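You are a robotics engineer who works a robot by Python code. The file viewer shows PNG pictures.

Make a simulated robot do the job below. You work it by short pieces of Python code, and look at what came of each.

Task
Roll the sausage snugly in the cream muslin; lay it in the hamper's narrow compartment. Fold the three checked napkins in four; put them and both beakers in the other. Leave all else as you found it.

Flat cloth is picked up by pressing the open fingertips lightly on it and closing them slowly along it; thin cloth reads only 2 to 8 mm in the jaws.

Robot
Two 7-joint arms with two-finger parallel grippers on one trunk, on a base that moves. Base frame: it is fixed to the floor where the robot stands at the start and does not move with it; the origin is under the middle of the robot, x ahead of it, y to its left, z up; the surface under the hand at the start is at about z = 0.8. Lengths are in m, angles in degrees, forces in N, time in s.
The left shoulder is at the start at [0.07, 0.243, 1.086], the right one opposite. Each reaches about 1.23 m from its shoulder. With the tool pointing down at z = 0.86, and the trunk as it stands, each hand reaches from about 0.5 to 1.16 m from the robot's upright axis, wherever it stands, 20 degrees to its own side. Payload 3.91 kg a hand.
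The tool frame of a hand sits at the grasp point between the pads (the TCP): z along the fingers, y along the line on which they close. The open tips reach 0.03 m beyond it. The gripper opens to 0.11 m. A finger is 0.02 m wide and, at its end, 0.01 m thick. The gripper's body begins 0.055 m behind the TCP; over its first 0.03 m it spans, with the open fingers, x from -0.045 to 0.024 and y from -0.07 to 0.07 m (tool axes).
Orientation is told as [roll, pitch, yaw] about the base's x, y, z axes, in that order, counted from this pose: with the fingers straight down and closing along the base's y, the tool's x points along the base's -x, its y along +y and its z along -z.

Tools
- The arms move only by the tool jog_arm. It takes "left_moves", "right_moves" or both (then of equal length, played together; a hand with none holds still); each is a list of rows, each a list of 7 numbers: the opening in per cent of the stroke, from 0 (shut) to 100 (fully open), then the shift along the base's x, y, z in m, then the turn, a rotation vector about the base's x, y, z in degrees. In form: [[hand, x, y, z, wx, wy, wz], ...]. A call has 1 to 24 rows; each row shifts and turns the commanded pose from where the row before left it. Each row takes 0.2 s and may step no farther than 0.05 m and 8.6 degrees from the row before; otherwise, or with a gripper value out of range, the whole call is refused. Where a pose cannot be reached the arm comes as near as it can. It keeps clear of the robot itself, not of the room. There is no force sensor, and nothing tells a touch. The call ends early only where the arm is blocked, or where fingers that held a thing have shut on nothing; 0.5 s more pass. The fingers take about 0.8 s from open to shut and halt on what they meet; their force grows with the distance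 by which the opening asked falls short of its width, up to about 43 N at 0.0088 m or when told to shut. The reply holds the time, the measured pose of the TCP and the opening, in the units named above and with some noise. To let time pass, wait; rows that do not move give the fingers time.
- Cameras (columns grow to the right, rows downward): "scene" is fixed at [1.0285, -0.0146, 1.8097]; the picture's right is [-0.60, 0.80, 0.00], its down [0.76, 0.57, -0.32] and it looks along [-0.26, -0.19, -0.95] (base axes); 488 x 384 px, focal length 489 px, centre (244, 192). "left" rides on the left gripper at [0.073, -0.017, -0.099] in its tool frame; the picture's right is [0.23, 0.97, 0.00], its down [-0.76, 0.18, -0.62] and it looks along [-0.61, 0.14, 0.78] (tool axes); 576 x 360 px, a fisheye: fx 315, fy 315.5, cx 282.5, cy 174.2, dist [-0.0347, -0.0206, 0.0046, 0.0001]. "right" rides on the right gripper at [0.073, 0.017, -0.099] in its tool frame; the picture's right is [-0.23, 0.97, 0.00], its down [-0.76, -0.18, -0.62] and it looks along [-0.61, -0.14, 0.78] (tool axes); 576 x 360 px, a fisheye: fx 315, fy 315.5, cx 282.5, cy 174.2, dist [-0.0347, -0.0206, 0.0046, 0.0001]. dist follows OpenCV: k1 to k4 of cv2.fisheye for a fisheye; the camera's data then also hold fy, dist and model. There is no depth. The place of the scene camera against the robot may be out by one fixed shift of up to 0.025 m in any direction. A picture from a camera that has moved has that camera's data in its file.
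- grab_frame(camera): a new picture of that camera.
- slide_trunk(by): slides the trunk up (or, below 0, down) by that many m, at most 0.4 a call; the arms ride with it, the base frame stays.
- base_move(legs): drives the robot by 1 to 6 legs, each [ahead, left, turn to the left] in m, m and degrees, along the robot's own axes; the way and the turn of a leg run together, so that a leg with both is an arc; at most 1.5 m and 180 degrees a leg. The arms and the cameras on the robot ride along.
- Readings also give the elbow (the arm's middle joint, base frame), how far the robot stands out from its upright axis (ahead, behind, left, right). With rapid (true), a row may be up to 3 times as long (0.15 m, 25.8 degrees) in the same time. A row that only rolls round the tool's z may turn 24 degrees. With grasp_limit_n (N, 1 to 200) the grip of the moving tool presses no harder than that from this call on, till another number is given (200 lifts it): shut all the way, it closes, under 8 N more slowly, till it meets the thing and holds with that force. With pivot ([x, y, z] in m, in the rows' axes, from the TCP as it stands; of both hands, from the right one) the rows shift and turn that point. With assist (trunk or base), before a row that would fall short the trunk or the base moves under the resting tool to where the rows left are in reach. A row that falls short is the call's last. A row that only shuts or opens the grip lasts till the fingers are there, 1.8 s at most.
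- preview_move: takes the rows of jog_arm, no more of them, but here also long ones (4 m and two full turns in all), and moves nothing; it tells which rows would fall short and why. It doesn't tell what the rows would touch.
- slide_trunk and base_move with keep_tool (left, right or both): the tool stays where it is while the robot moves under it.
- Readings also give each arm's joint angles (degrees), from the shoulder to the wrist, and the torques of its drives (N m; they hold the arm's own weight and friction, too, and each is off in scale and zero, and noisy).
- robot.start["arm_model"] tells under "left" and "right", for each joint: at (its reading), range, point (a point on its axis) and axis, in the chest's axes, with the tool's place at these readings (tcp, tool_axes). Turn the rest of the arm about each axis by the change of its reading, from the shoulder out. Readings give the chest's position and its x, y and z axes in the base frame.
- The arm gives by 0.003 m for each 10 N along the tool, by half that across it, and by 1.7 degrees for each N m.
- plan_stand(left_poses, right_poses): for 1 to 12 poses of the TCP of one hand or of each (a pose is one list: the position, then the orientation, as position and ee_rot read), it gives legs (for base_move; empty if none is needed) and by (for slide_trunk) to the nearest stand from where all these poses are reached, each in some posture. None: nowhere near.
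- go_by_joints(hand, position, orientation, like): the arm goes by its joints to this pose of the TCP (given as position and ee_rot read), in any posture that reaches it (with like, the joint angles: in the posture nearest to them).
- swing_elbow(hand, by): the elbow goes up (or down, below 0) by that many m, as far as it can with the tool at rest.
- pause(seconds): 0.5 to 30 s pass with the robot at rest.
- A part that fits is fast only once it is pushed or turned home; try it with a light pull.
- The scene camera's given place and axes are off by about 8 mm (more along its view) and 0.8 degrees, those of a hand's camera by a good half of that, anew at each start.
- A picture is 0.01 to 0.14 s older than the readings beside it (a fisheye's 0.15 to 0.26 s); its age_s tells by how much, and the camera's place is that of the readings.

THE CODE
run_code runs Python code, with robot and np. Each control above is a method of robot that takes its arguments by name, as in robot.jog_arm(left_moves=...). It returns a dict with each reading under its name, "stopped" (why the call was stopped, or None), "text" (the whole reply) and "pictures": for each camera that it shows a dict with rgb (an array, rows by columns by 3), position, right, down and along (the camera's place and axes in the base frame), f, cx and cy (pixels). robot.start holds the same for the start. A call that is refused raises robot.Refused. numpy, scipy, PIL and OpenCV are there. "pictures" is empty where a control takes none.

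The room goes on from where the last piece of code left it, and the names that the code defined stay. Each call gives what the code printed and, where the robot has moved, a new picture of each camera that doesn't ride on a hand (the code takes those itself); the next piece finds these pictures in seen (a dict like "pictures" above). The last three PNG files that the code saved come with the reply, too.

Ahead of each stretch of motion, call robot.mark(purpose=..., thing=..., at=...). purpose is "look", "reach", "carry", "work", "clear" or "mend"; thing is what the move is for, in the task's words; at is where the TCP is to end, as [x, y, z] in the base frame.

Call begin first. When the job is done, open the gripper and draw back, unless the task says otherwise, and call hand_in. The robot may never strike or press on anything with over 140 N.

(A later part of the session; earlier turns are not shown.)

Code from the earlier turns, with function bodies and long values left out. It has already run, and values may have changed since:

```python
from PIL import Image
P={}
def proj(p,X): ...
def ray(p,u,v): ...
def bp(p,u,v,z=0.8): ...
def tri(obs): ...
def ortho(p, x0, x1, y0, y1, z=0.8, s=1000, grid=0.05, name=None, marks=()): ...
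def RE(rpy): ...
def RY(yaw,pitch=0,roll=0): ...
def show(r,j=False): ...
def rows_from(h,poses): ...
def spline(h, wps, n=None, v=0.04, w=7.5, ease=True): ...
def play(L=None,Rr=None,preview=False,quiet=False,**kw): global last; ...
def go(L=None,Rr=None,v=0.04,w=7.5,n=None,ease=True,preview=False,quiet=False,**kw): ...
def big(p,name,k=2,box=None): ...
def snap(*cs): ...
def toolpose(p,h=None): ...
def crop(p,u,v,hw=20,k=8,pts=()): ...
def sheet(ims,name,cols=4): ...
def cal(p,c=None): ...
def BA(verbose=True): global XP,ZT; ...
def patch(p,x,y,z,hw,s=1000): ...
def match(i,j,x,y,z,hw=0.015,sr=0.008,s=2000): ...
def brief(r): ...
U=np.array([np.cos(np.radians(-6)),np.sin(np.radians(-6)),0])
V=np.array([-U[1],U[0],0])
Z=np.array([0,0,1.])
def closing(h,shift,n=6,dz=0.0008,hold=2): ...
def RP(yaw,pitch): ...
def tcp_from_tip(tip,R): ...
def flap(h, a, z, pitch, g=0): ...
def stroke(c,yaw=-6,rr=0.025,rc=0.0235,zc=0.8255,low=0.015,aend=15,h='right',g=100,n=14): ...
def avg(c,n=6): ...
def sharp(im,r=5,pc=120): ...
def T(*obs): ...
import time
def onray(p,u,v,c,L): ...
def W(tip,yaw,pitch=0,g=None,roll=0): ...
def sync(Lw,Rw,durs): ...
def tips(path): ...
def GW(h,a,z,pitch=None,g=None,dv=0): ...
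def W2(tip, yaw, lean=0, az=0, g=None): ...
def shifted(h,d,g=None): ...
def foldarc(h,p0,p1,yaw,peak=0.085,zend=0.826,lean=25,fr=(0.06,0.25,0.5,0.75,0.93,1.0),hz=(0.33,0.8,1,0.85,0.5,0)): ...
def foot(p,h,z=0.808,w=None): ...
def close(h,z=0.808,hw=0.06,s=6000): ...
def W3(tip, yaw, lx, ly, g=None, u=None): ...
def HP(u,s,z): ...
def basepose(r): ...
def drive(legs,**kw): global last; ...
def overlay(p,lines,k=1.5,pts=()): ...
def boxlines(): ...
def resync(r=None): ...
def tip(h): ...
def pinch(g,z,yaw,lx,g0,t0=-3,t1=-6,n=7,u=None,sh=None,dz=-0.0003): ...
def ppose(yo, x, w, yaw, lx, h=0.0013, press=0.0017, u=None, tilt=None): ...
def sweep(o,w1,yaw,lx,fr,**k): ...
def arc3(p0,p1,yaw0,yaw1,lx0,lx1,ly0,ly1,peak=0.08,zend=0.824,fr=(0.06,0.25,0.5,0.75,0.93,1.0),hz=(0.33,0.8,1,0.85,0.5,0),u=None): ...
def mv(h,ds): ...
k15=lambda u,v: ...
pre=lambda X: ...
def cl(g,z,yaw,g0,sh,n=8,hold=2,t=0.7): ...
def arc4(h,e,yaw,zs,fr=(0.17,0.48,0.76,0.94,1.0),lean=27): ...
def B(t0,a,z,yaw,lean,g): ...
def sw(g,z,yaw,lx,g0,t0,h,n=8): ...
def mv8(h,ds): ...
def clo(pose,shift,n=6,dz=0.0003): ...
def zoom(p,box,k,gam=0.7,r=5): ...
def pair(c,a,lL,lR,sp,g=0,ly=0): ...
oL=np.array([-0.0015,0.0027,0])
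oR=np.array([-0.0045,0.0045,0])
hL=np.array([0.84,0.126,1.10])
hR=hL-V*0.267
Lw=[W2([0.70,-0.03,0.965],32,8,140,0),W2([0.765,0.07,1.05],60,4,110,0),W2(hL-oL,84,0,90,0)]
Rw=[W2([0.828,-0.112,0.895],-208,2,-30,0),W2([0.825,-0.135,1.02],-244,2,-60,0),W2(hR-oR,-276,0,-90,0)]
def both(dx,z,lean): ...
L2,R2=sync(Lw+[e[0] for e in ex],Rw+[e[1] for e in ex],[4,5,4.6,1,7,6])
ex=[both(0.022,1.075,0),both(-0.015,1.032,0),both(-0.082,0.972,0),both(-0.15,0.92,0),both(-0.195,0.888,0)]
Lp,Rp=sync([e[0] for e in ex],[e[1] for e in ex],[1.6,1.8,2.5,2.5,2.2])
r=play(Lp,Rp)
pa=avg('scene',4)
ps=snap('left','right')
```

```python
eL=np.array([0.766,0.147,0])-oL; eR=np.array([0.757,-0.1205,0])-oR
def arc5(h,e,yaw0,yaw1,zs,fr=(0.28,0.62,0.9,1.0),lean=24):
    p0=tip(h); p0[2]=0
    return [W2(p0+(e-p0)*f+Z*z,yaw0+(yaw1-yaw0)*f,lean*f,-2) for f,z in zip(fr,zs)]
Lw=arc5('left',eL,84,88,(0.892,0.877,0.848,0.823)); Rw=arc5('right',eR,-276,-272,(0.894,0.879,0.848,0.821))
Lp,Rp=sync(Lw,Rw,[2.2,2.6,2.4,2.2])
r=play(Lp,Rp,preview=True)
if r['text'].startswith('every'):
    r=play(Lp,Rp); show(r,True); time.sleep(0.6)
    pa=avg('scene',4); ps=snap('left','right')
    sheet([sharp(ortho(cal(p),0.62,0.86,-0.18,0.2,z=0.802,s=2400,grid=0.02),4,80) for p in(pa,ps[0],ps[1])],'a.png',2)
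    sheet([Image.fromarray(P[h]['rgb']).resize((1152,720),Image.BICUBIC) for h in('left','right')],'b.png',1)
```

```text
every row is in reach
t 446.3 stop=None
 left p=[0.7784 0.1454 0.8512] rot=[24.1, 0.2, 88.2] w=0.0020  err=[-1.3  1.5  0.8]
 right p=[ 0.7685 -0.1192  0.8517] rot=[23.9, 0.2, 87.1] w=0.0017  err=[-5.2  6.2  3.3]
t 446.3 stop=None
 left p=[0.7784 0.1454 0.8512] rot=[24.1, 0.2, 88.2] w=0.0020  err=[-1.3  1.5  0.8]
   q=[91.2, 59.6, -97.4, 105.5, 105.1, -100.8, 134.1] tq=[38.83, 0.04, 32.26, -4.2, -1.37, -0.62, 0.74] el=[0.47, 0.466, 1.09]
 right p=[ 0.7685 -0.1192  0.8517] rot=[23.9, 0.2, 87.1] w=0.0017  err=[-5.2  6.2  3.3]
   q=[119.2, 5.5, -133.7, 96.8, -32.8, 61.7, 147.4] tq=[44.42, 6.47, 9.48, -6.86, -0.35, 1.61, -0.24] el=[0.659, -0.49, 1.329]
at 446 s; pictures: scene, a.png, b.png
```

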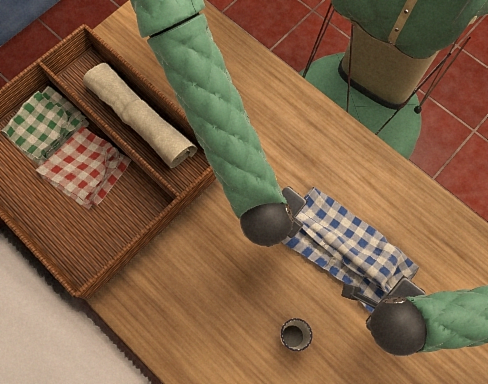

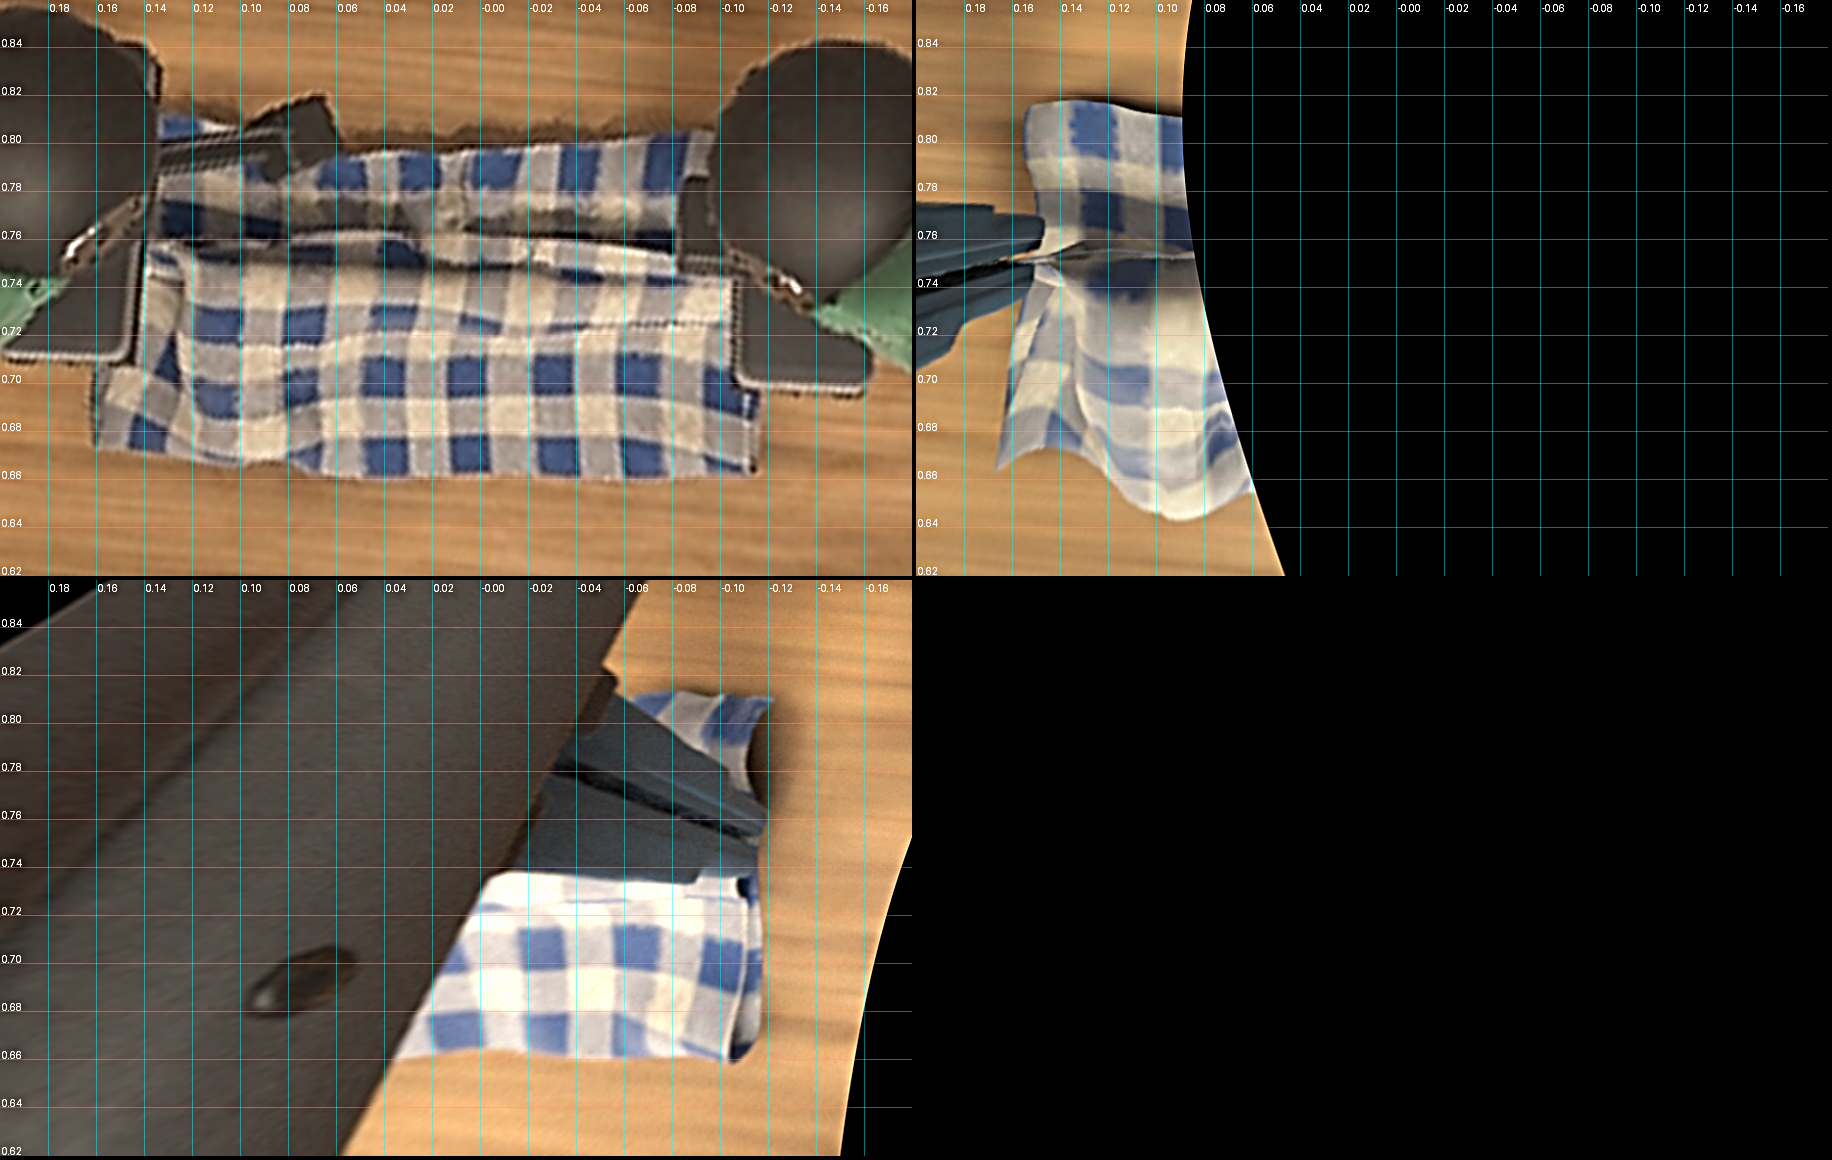

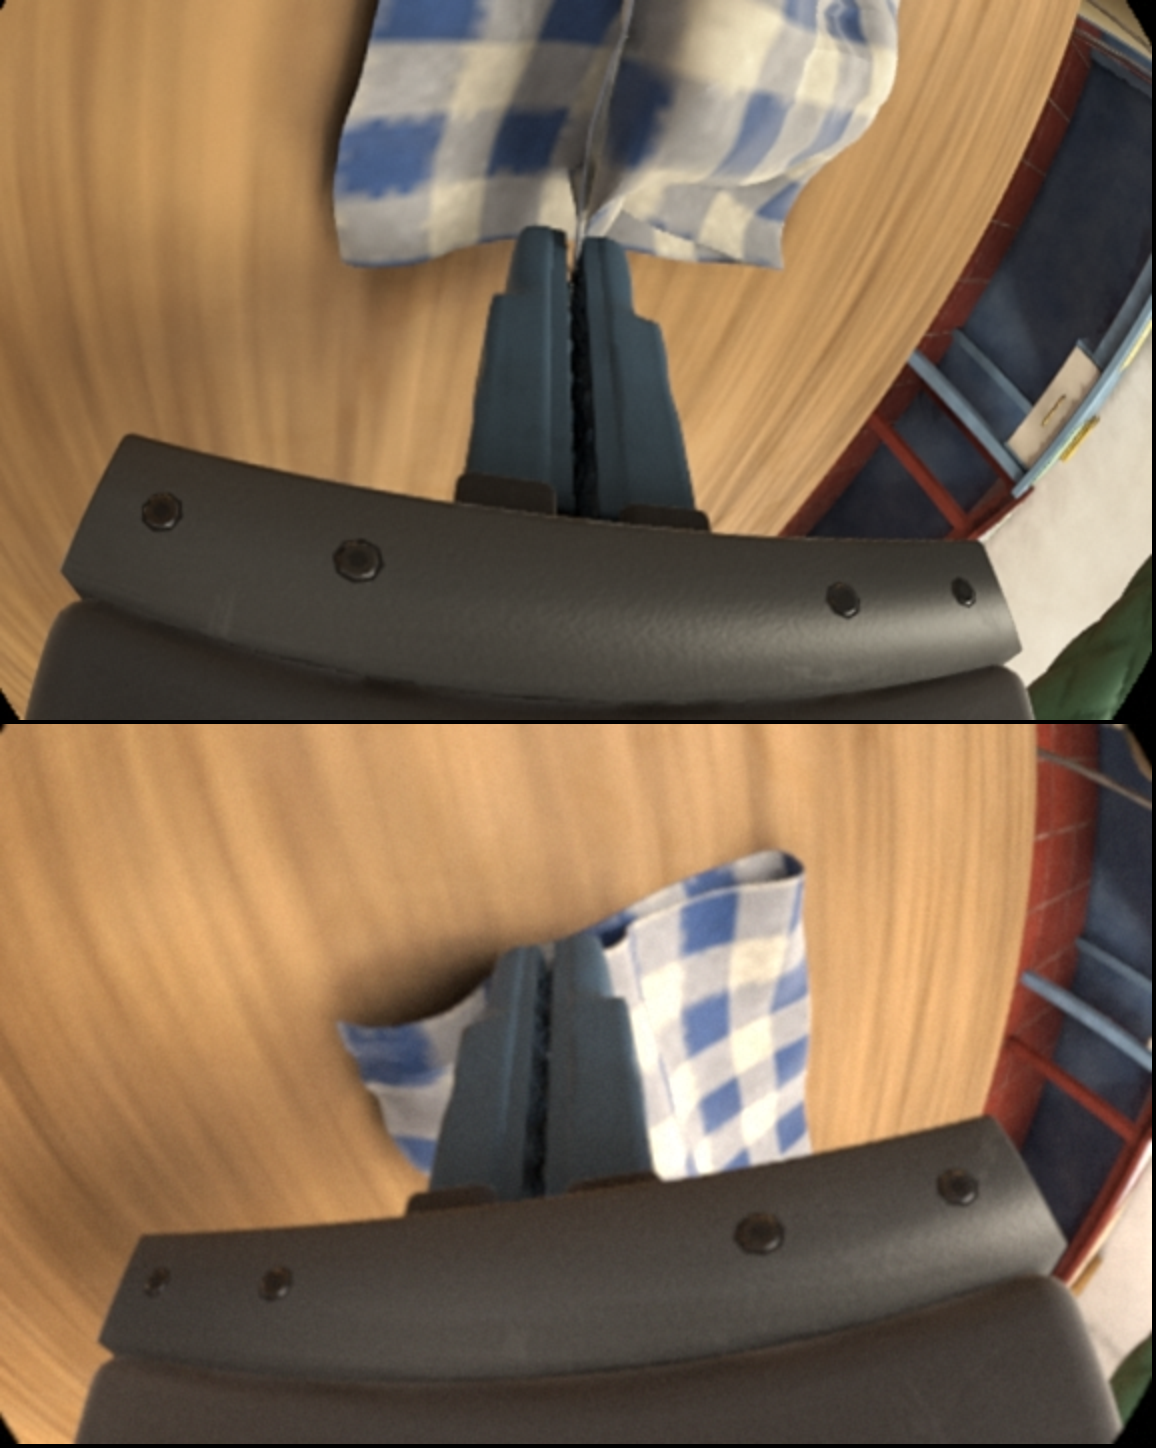

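```python
ps=snap('scene','left','right')
big(ps[0],'a.png',2)
sheet([Image.fromarray(ps[1]['rgb']).resize((1008,630)),Image.fromarray(ps[2]['rgb']).resize((1008,630))],'b.png',1)
ortho(cal(avg('scene',4)),0.55,1.12,-0.35,0.3,z=0.803,s=1600,grid=0.05).save('c.png')
```

```text
at 446 s; pictures: a.png, b.png, c.png
```

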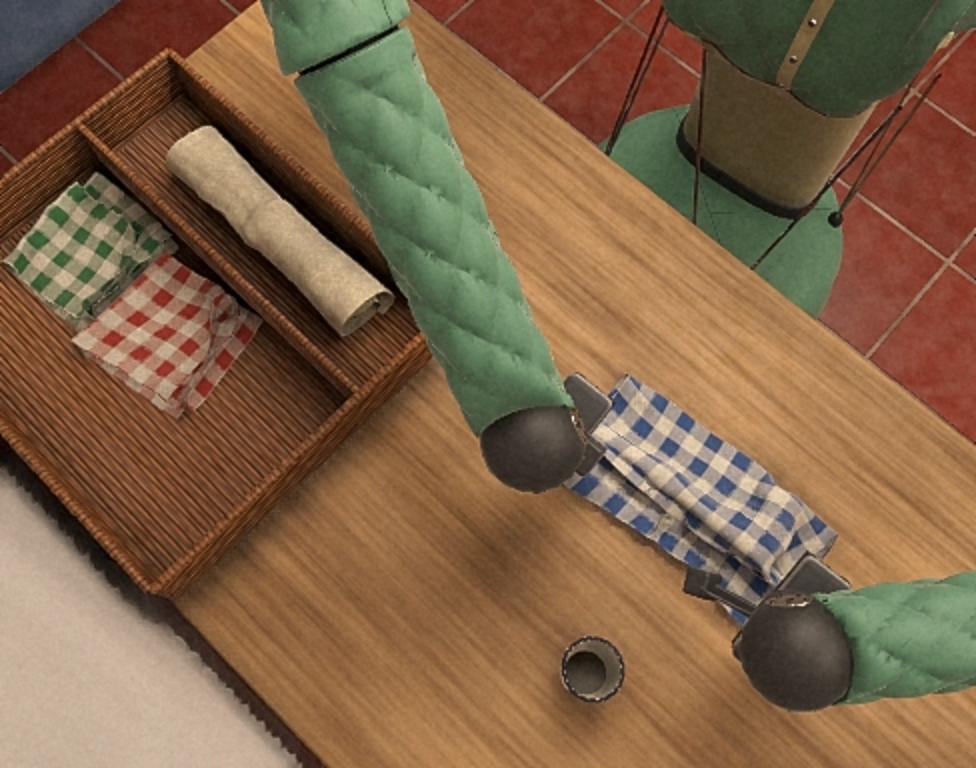

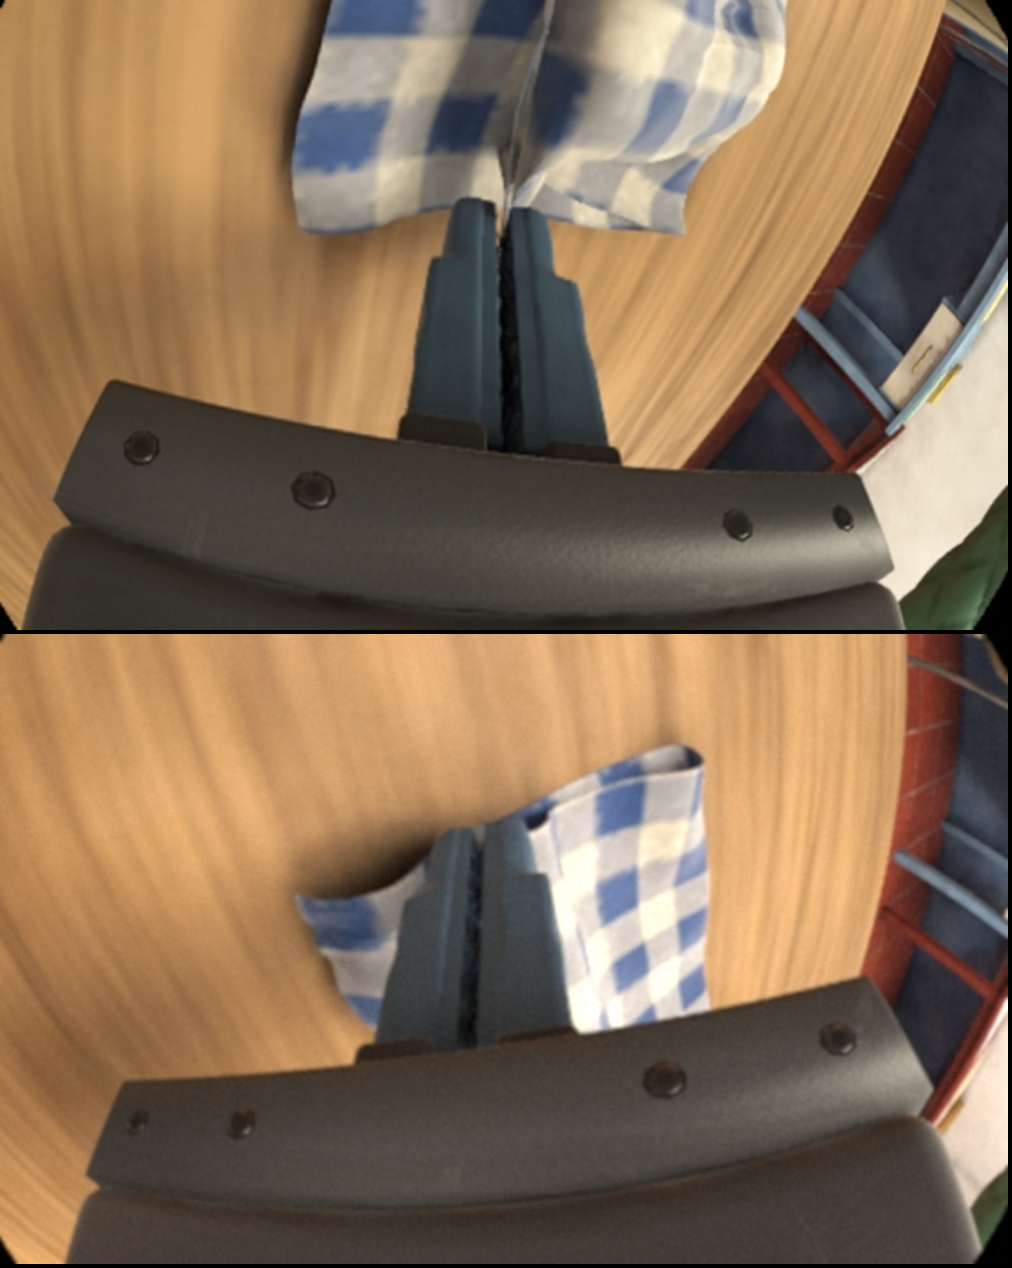

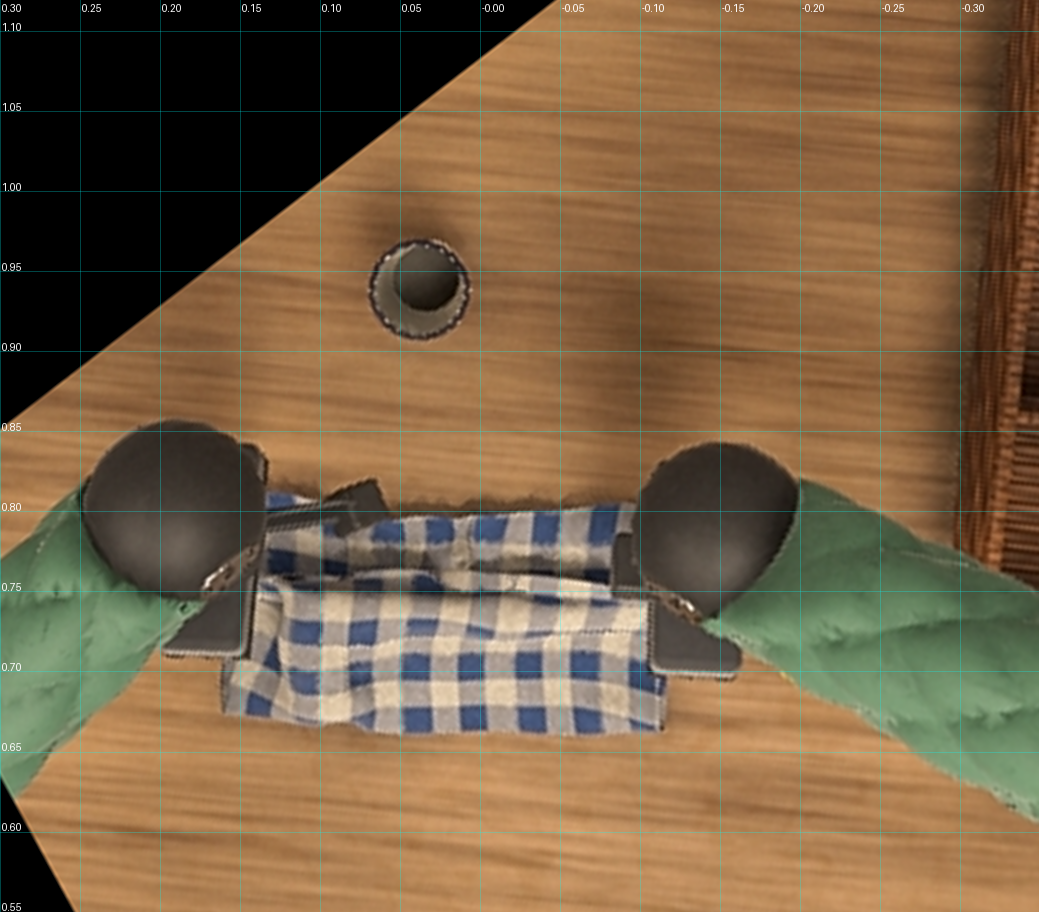

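```python
def mvx(h,ds): return [shifted(h,np.array([a,0,z]),g) for a,z,g in ds]
seq=[(0.004,0.002,14),(0.010,0.005,28),(0.012,0.006,28),(0.02,0.006,28),(0.032,0.006,28),(0.044,0.007,28),(0.052,0.016,28),(0.054,0.04,32),(0.05,0.07,38),(0.045,0.085,43)]
L=mvx('left',seq); Rr=mvx('right',seq)
play(L,Rr,preview=True)
robot.mark(purpose='clear',thing='blue checked napkin',at=list(map(float,L[-1][0])))
r=play(L,Rr)
ps=snap('scene','left','right')
sheet([Image.fromarray(ps[1]['rgb']).resize((1008,630)),Image.fromarray(ps[2]['rgb']).resize((1008,630))],'b.png',1)
ortho(cal(avg('scene',4)),0.6,0.9,-0.2,0.22,z=0.805,s=2600,grid=0.05).save('c.png')
```

```text
every row is in reach
t 449.4 stop=None
 left p=[0.8225 0.1465 0.936 ] rot=[24.2, 0.1, 87.8] w=0.0473  err=[-2.2  2.6  0.6]
 right p=[ 0.813  -0.1205  0.936 ] rot=[24.0, 0.5, 87.4] w=0.0478  err=[-5.7  4.9  2.6]
at 449 s; pictures: scene, b.png, c.png
```

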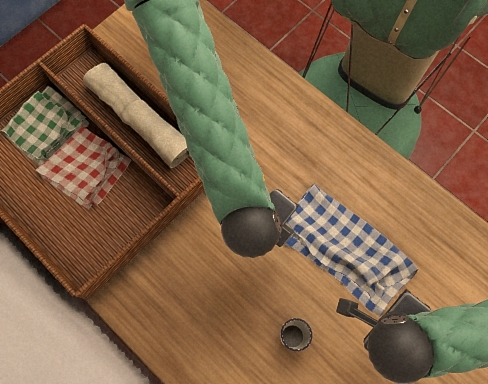

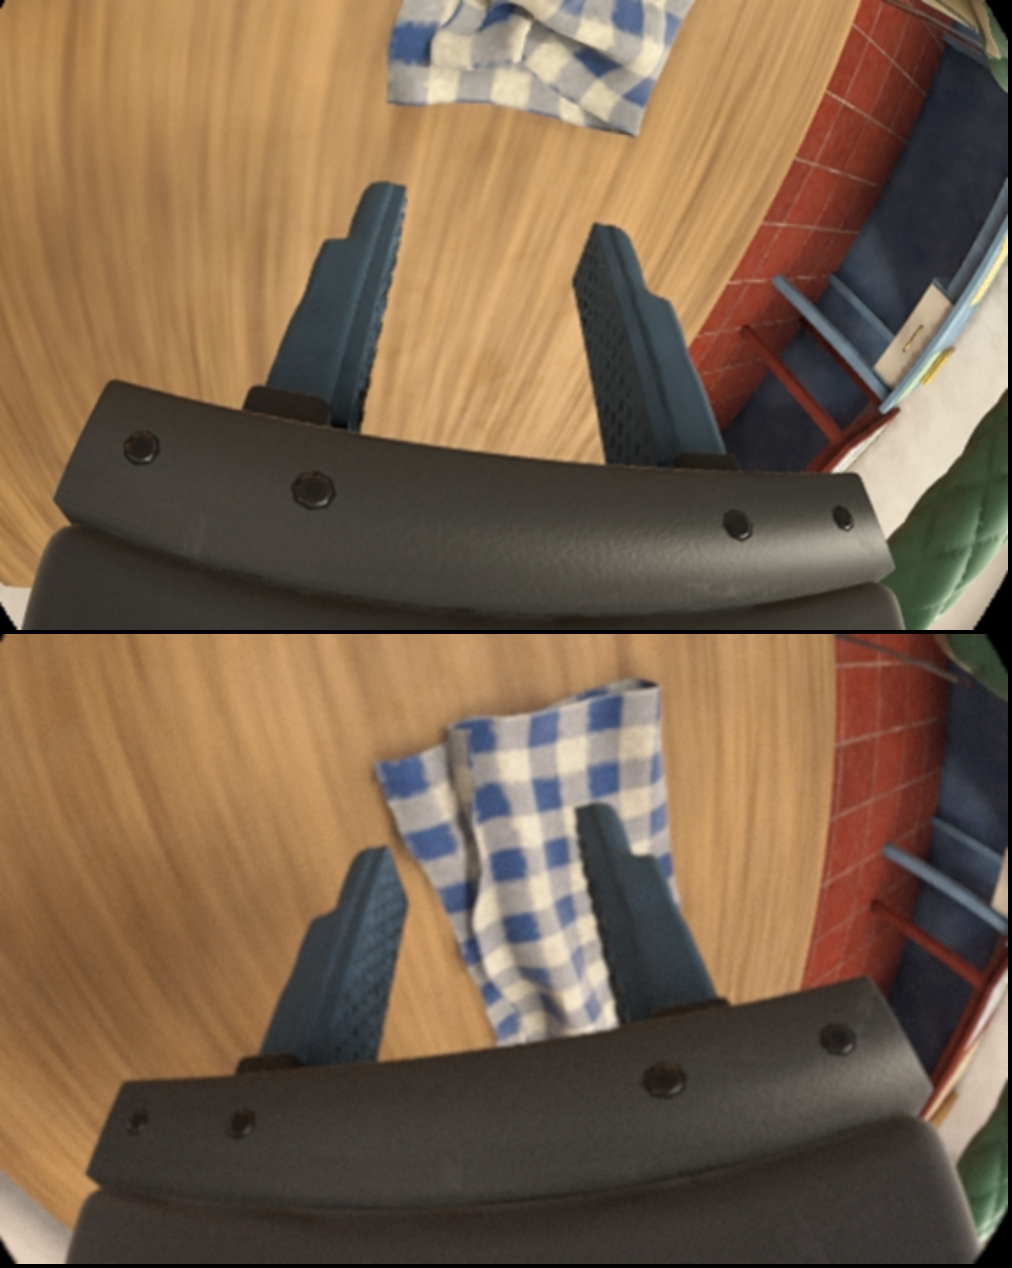

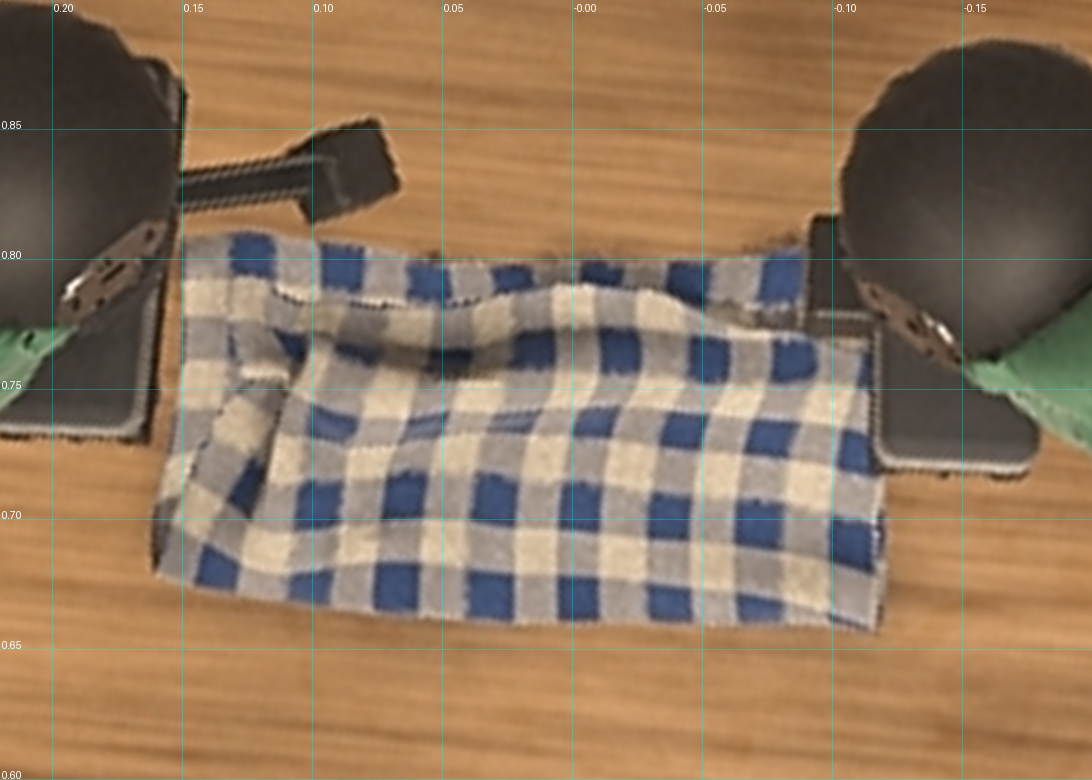

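```python
pl=avg('left',5); pr=avg('right',5); sc=avg('scene',8)
sheet([zoom(pl,(190,0,420,100),5),zoom(pr,(190,10,420,250),4)],'a.png',1)
zoom(sc,(270,170,440,330),7).save('b.png')
sheet([sharp(ortho(cal(pl),0.64,0.84,0.05,0.19,z=0.805,s=4200,grid=0.02)),sharp(ortho(cal(pr),0.64,0.84,-0.15,0.0,z=0.805,s=4200,grid=0.02))],'c.png',2)
```

```text
at 449 s; pictures: a.png, b.png, c.png
```

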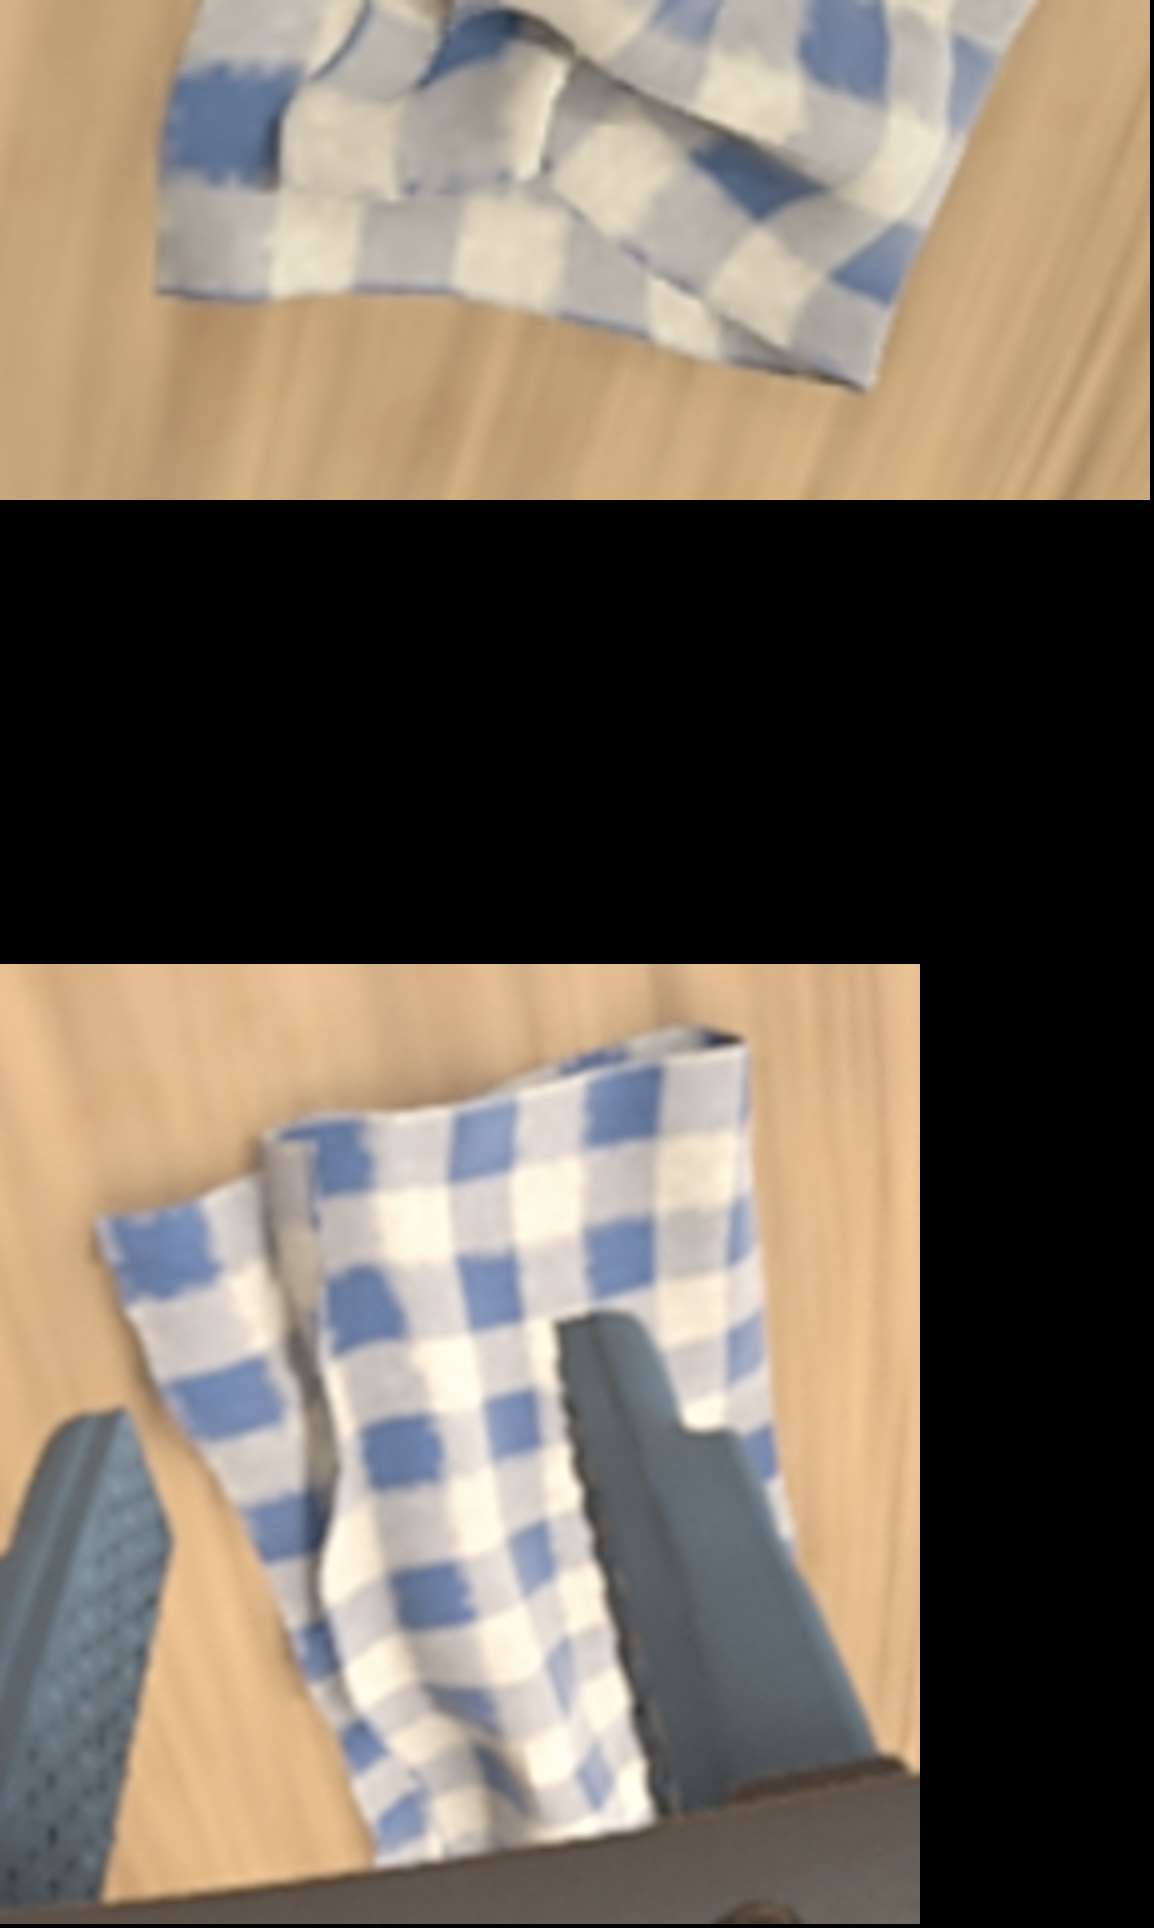

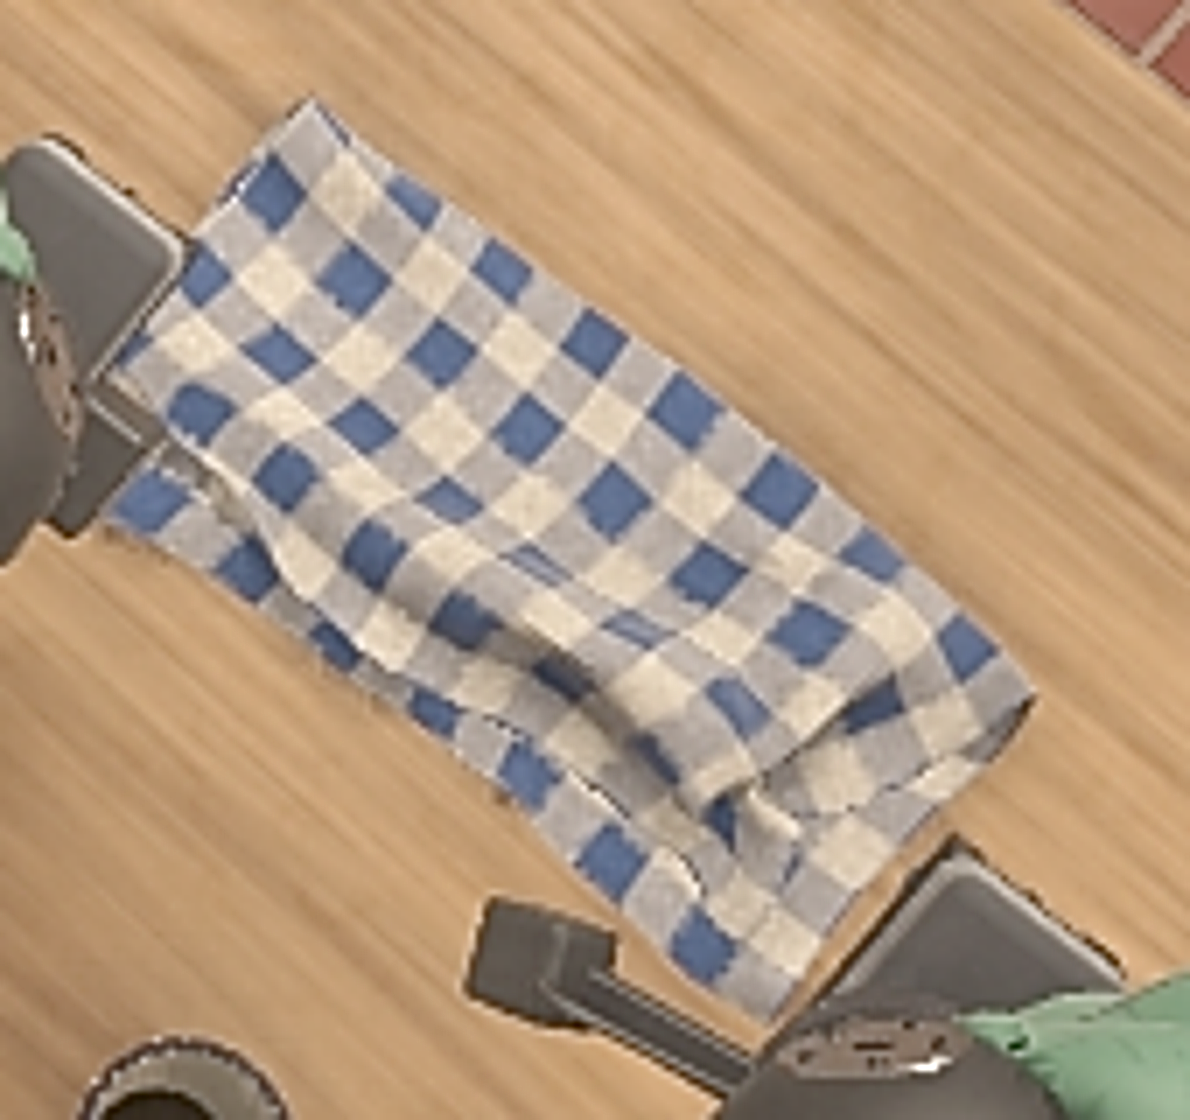

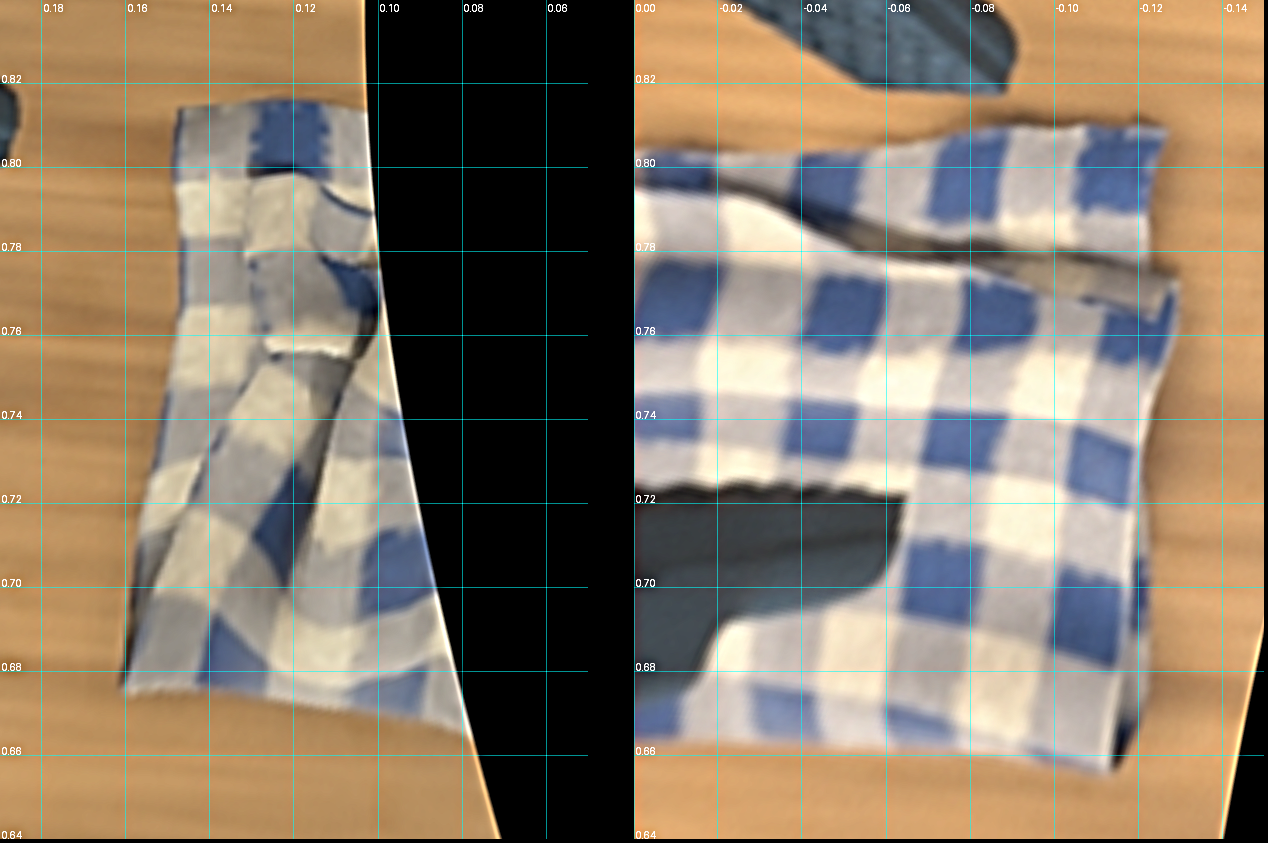

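```python
iL0,iR0,iS0=pl['id'],pr['id'],sc['id']
T((iL0,297,36),(iS0,384.3,289.3))
oL=np.array([-0.0018,0.0022,0.0005]); oR=np.array([-0.005,0.005,0.0025])
Lw=[W2(np.array([0.757,0.119,0.845])-oL,88,0,-2,30)]; Rw=[W2(np.array([0.772,-0.113,0.845])-oR,-272,0,-2,30)]
L,Rr=sync(Lw,Rw,[5])
play(L,Rr,preview=True)
robot.mark(purpose='mend',thing='blue checked napkin',at=list(map(float,L[-1][0])))
r=play(L,Rr)
pl=avg('left',4); pr=avg('right',4)
sheet([zoom(pl,(170,0,420,190),4),zoom(pr,(170,0,420,190),4)],'a.png',1)
print(pl['id'],pr['id'])
```

```text
[0.7575 0.1276 0.8073] 1.1
every row is in reach
t 451.8 stop=None
 left p=[0.757  0.1196 0.8745] rot=[0.3, 0.1, 87.8] w=0.0342  err=[-1.8  2.8  0. ]
 right p=[ 0.7717 -0.1127  0.8743] rot=[-0.1, 0.2, 87.4] w=0.0326  err=[-5.3  5.3  1.8]
380 381
at 452 s; pictures: scene, a.png
```

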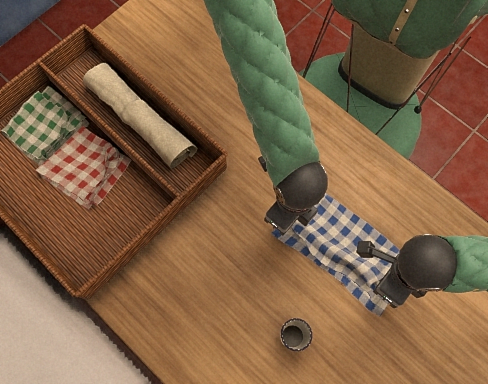

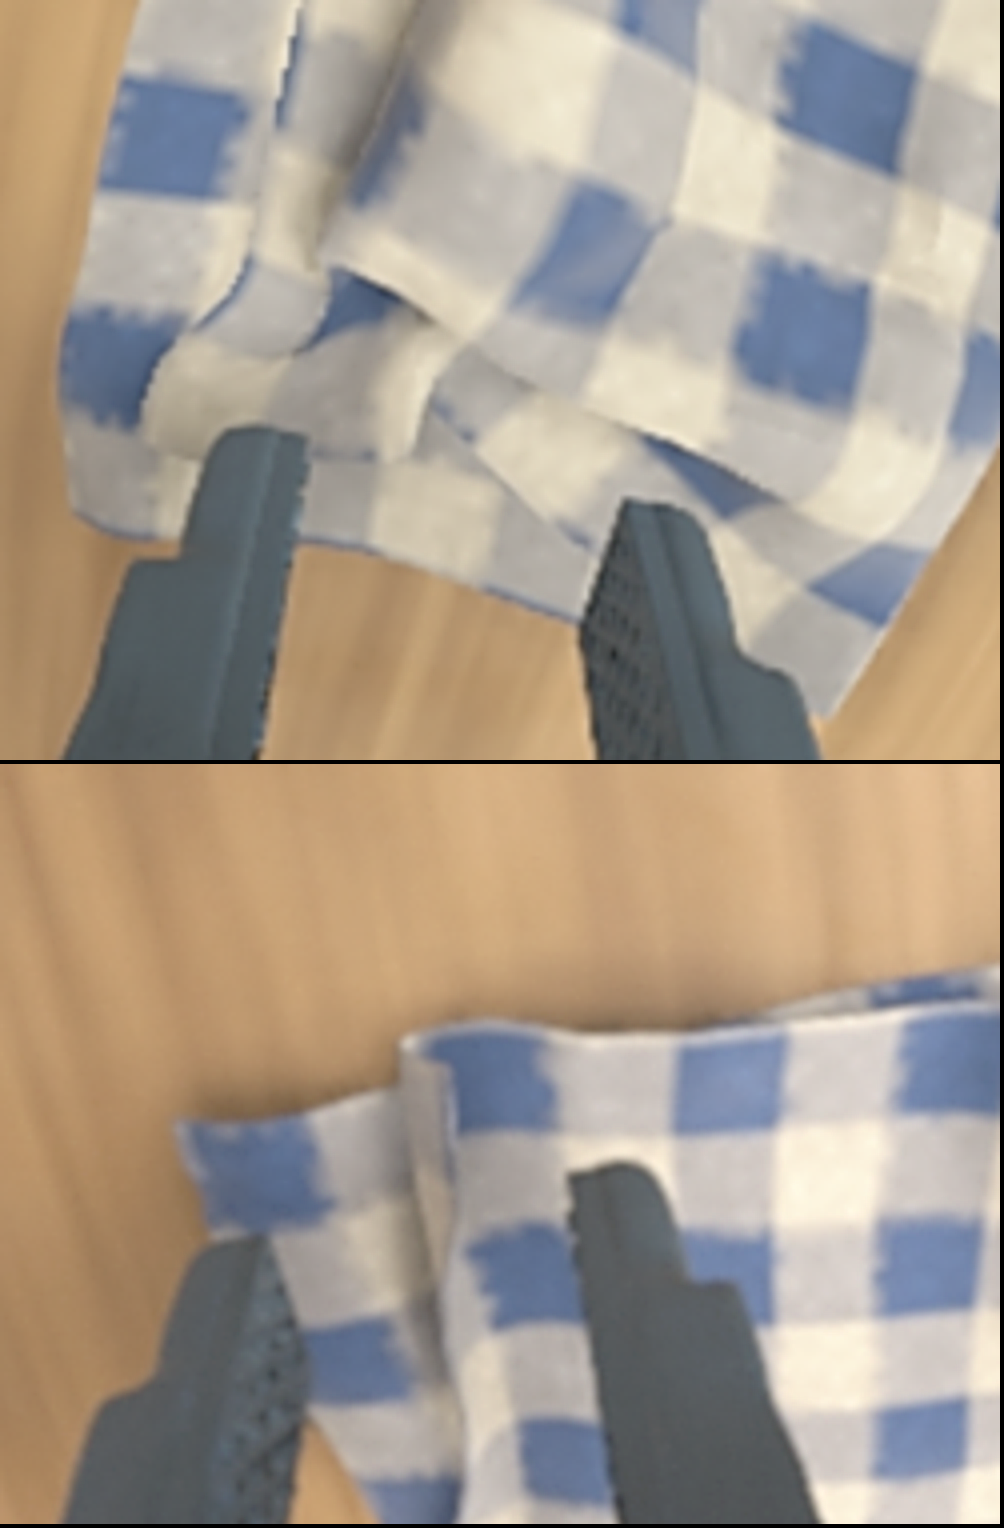

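```python
T((iL0,297,36),(380,272.5,114.5),(iS0,384.3,289.3))
T((iL0,304,12.4),(380,287.5,85.8))
T((iL0,292,2),(380,252.5,66.3))
T((iL0,221.6,58.4),(380,188,128))
print('right')
T((iR0,268.75,54.5),(381,282.5,76))
T((iR0,256,52.75),(381,270.5,70.25))
T((iR0,214.25,74),(381,214,90))
T((iR0,268.5,66),(381,284,97))
for h,p in(('left',pl),('right',pr)):
    t,M,w=toolpose(p); print(t+M[:,2]*0.03)
sheet([close('left',0.81,0.055,5000),close('right',0.81,0.055,5000)],'a.png',2)
```

```text
[0.7608 0.1261 0.8139] 1.7
[0.7572 0.1071 0.8111] 2.1
[0.7765 0.0965 0.8239] 1.6
[0.8126 0.1488 0.8029] 0.8
right
[ 0.7667 -0.1267  0.816 ] 0.4
[ 0.7731 -0.1289  0.807 ] 0.8
[ 0.8087 -0.1259  0.8056] 0.4
[ 0.7693 -0.1167  0.8172] 3.2
[0.7568 0.1196 0.8445]
[ 0.7717 -0.1128  0.8443]
at 452 s; pictures: a.png
```

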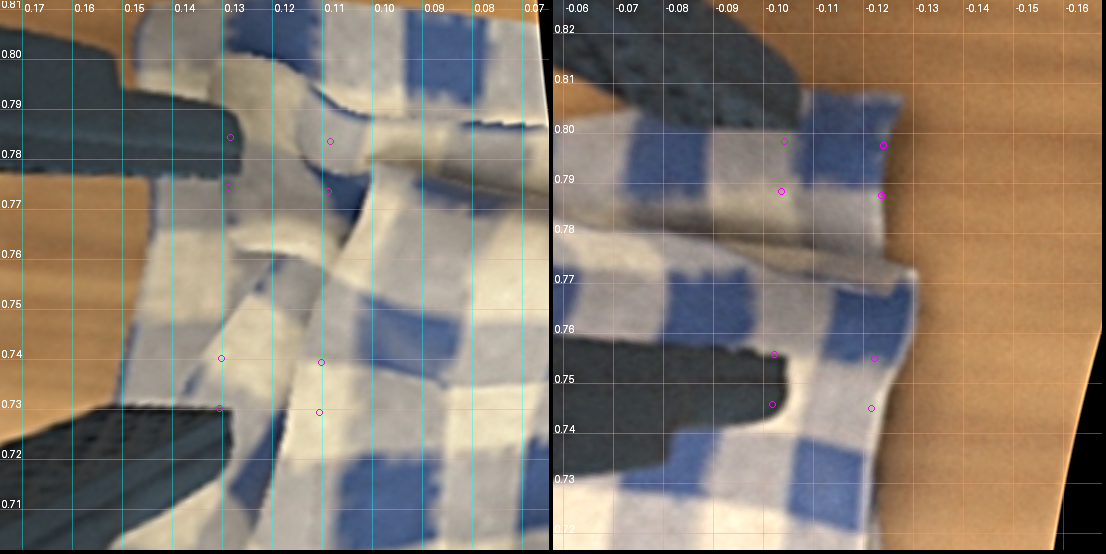

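```python
def wl(x,y,z,g,lean=0): return W2(np.array([x,y,z])-oL,88,lean,-2,g)
def wr(x,y,z,g,lean=0): return W2(np.array([x,y,z])-oR,-272,lean,-2,g)
oL=np.array([-0.0018,0.0028,0.0]); oR=np.array([-0.0053,0.0053,0.0018])
L=[wl(0.759,0.1205,0.832,27),wl(0.7605,0.121,0.816,24),wl(0.761,0.121,0.8075,24),wl(0.761,0.121,0.8052,24),wl(0.761,0.121,0.8052,16),wl(0.761,0.121,0.8052,8),wl(0.761,0.121,0.8052,0),wl(0.761,0.121,0.8052,0),wl(0.761,0.121,0.8052,0)]
Rr=[wr(0.771,-0.114,0.832,27),wr(0.771,-0.116,0.817,24),wr(0.771,-0.116,0.8085,24),wr(0.771,-0.116,0.8062,24),wr(0.771,-0.116,0.8062,16),wr(0.771,-0.116,0.8062,8),wr(0.771,-0.116,0.8062,0),wr(0.771,-0.116,0.8062,0),wr(0.771,-0.116,0.8062,0)]
robot.mark(purpose='mend',thing='blue checked napkin',at=list(map(float,L[-1][0])))
r=play(L,Rr)
pl=avg('left',3); pr=avg('right',3)
sheet([zoom(pl,(150,0,450,230),3),zoom(pr,(150,0,450,230),3)],'a.png',1)
```

```text
t 459.2 stop=None
 left p=[0.7615 0.1213 0.8353] rot=[0.1, 0.1, 87.8] w=0.0019  err=[-1.3  3.1  0.1]
 right p=[ 0.7712 -0.1163  0.836 ] rot=[-0.2, 0.2, 87.4] w=0.0015  err=[-5.1  5.   1.6]
at 459 s; pictures: scene, a.png
```

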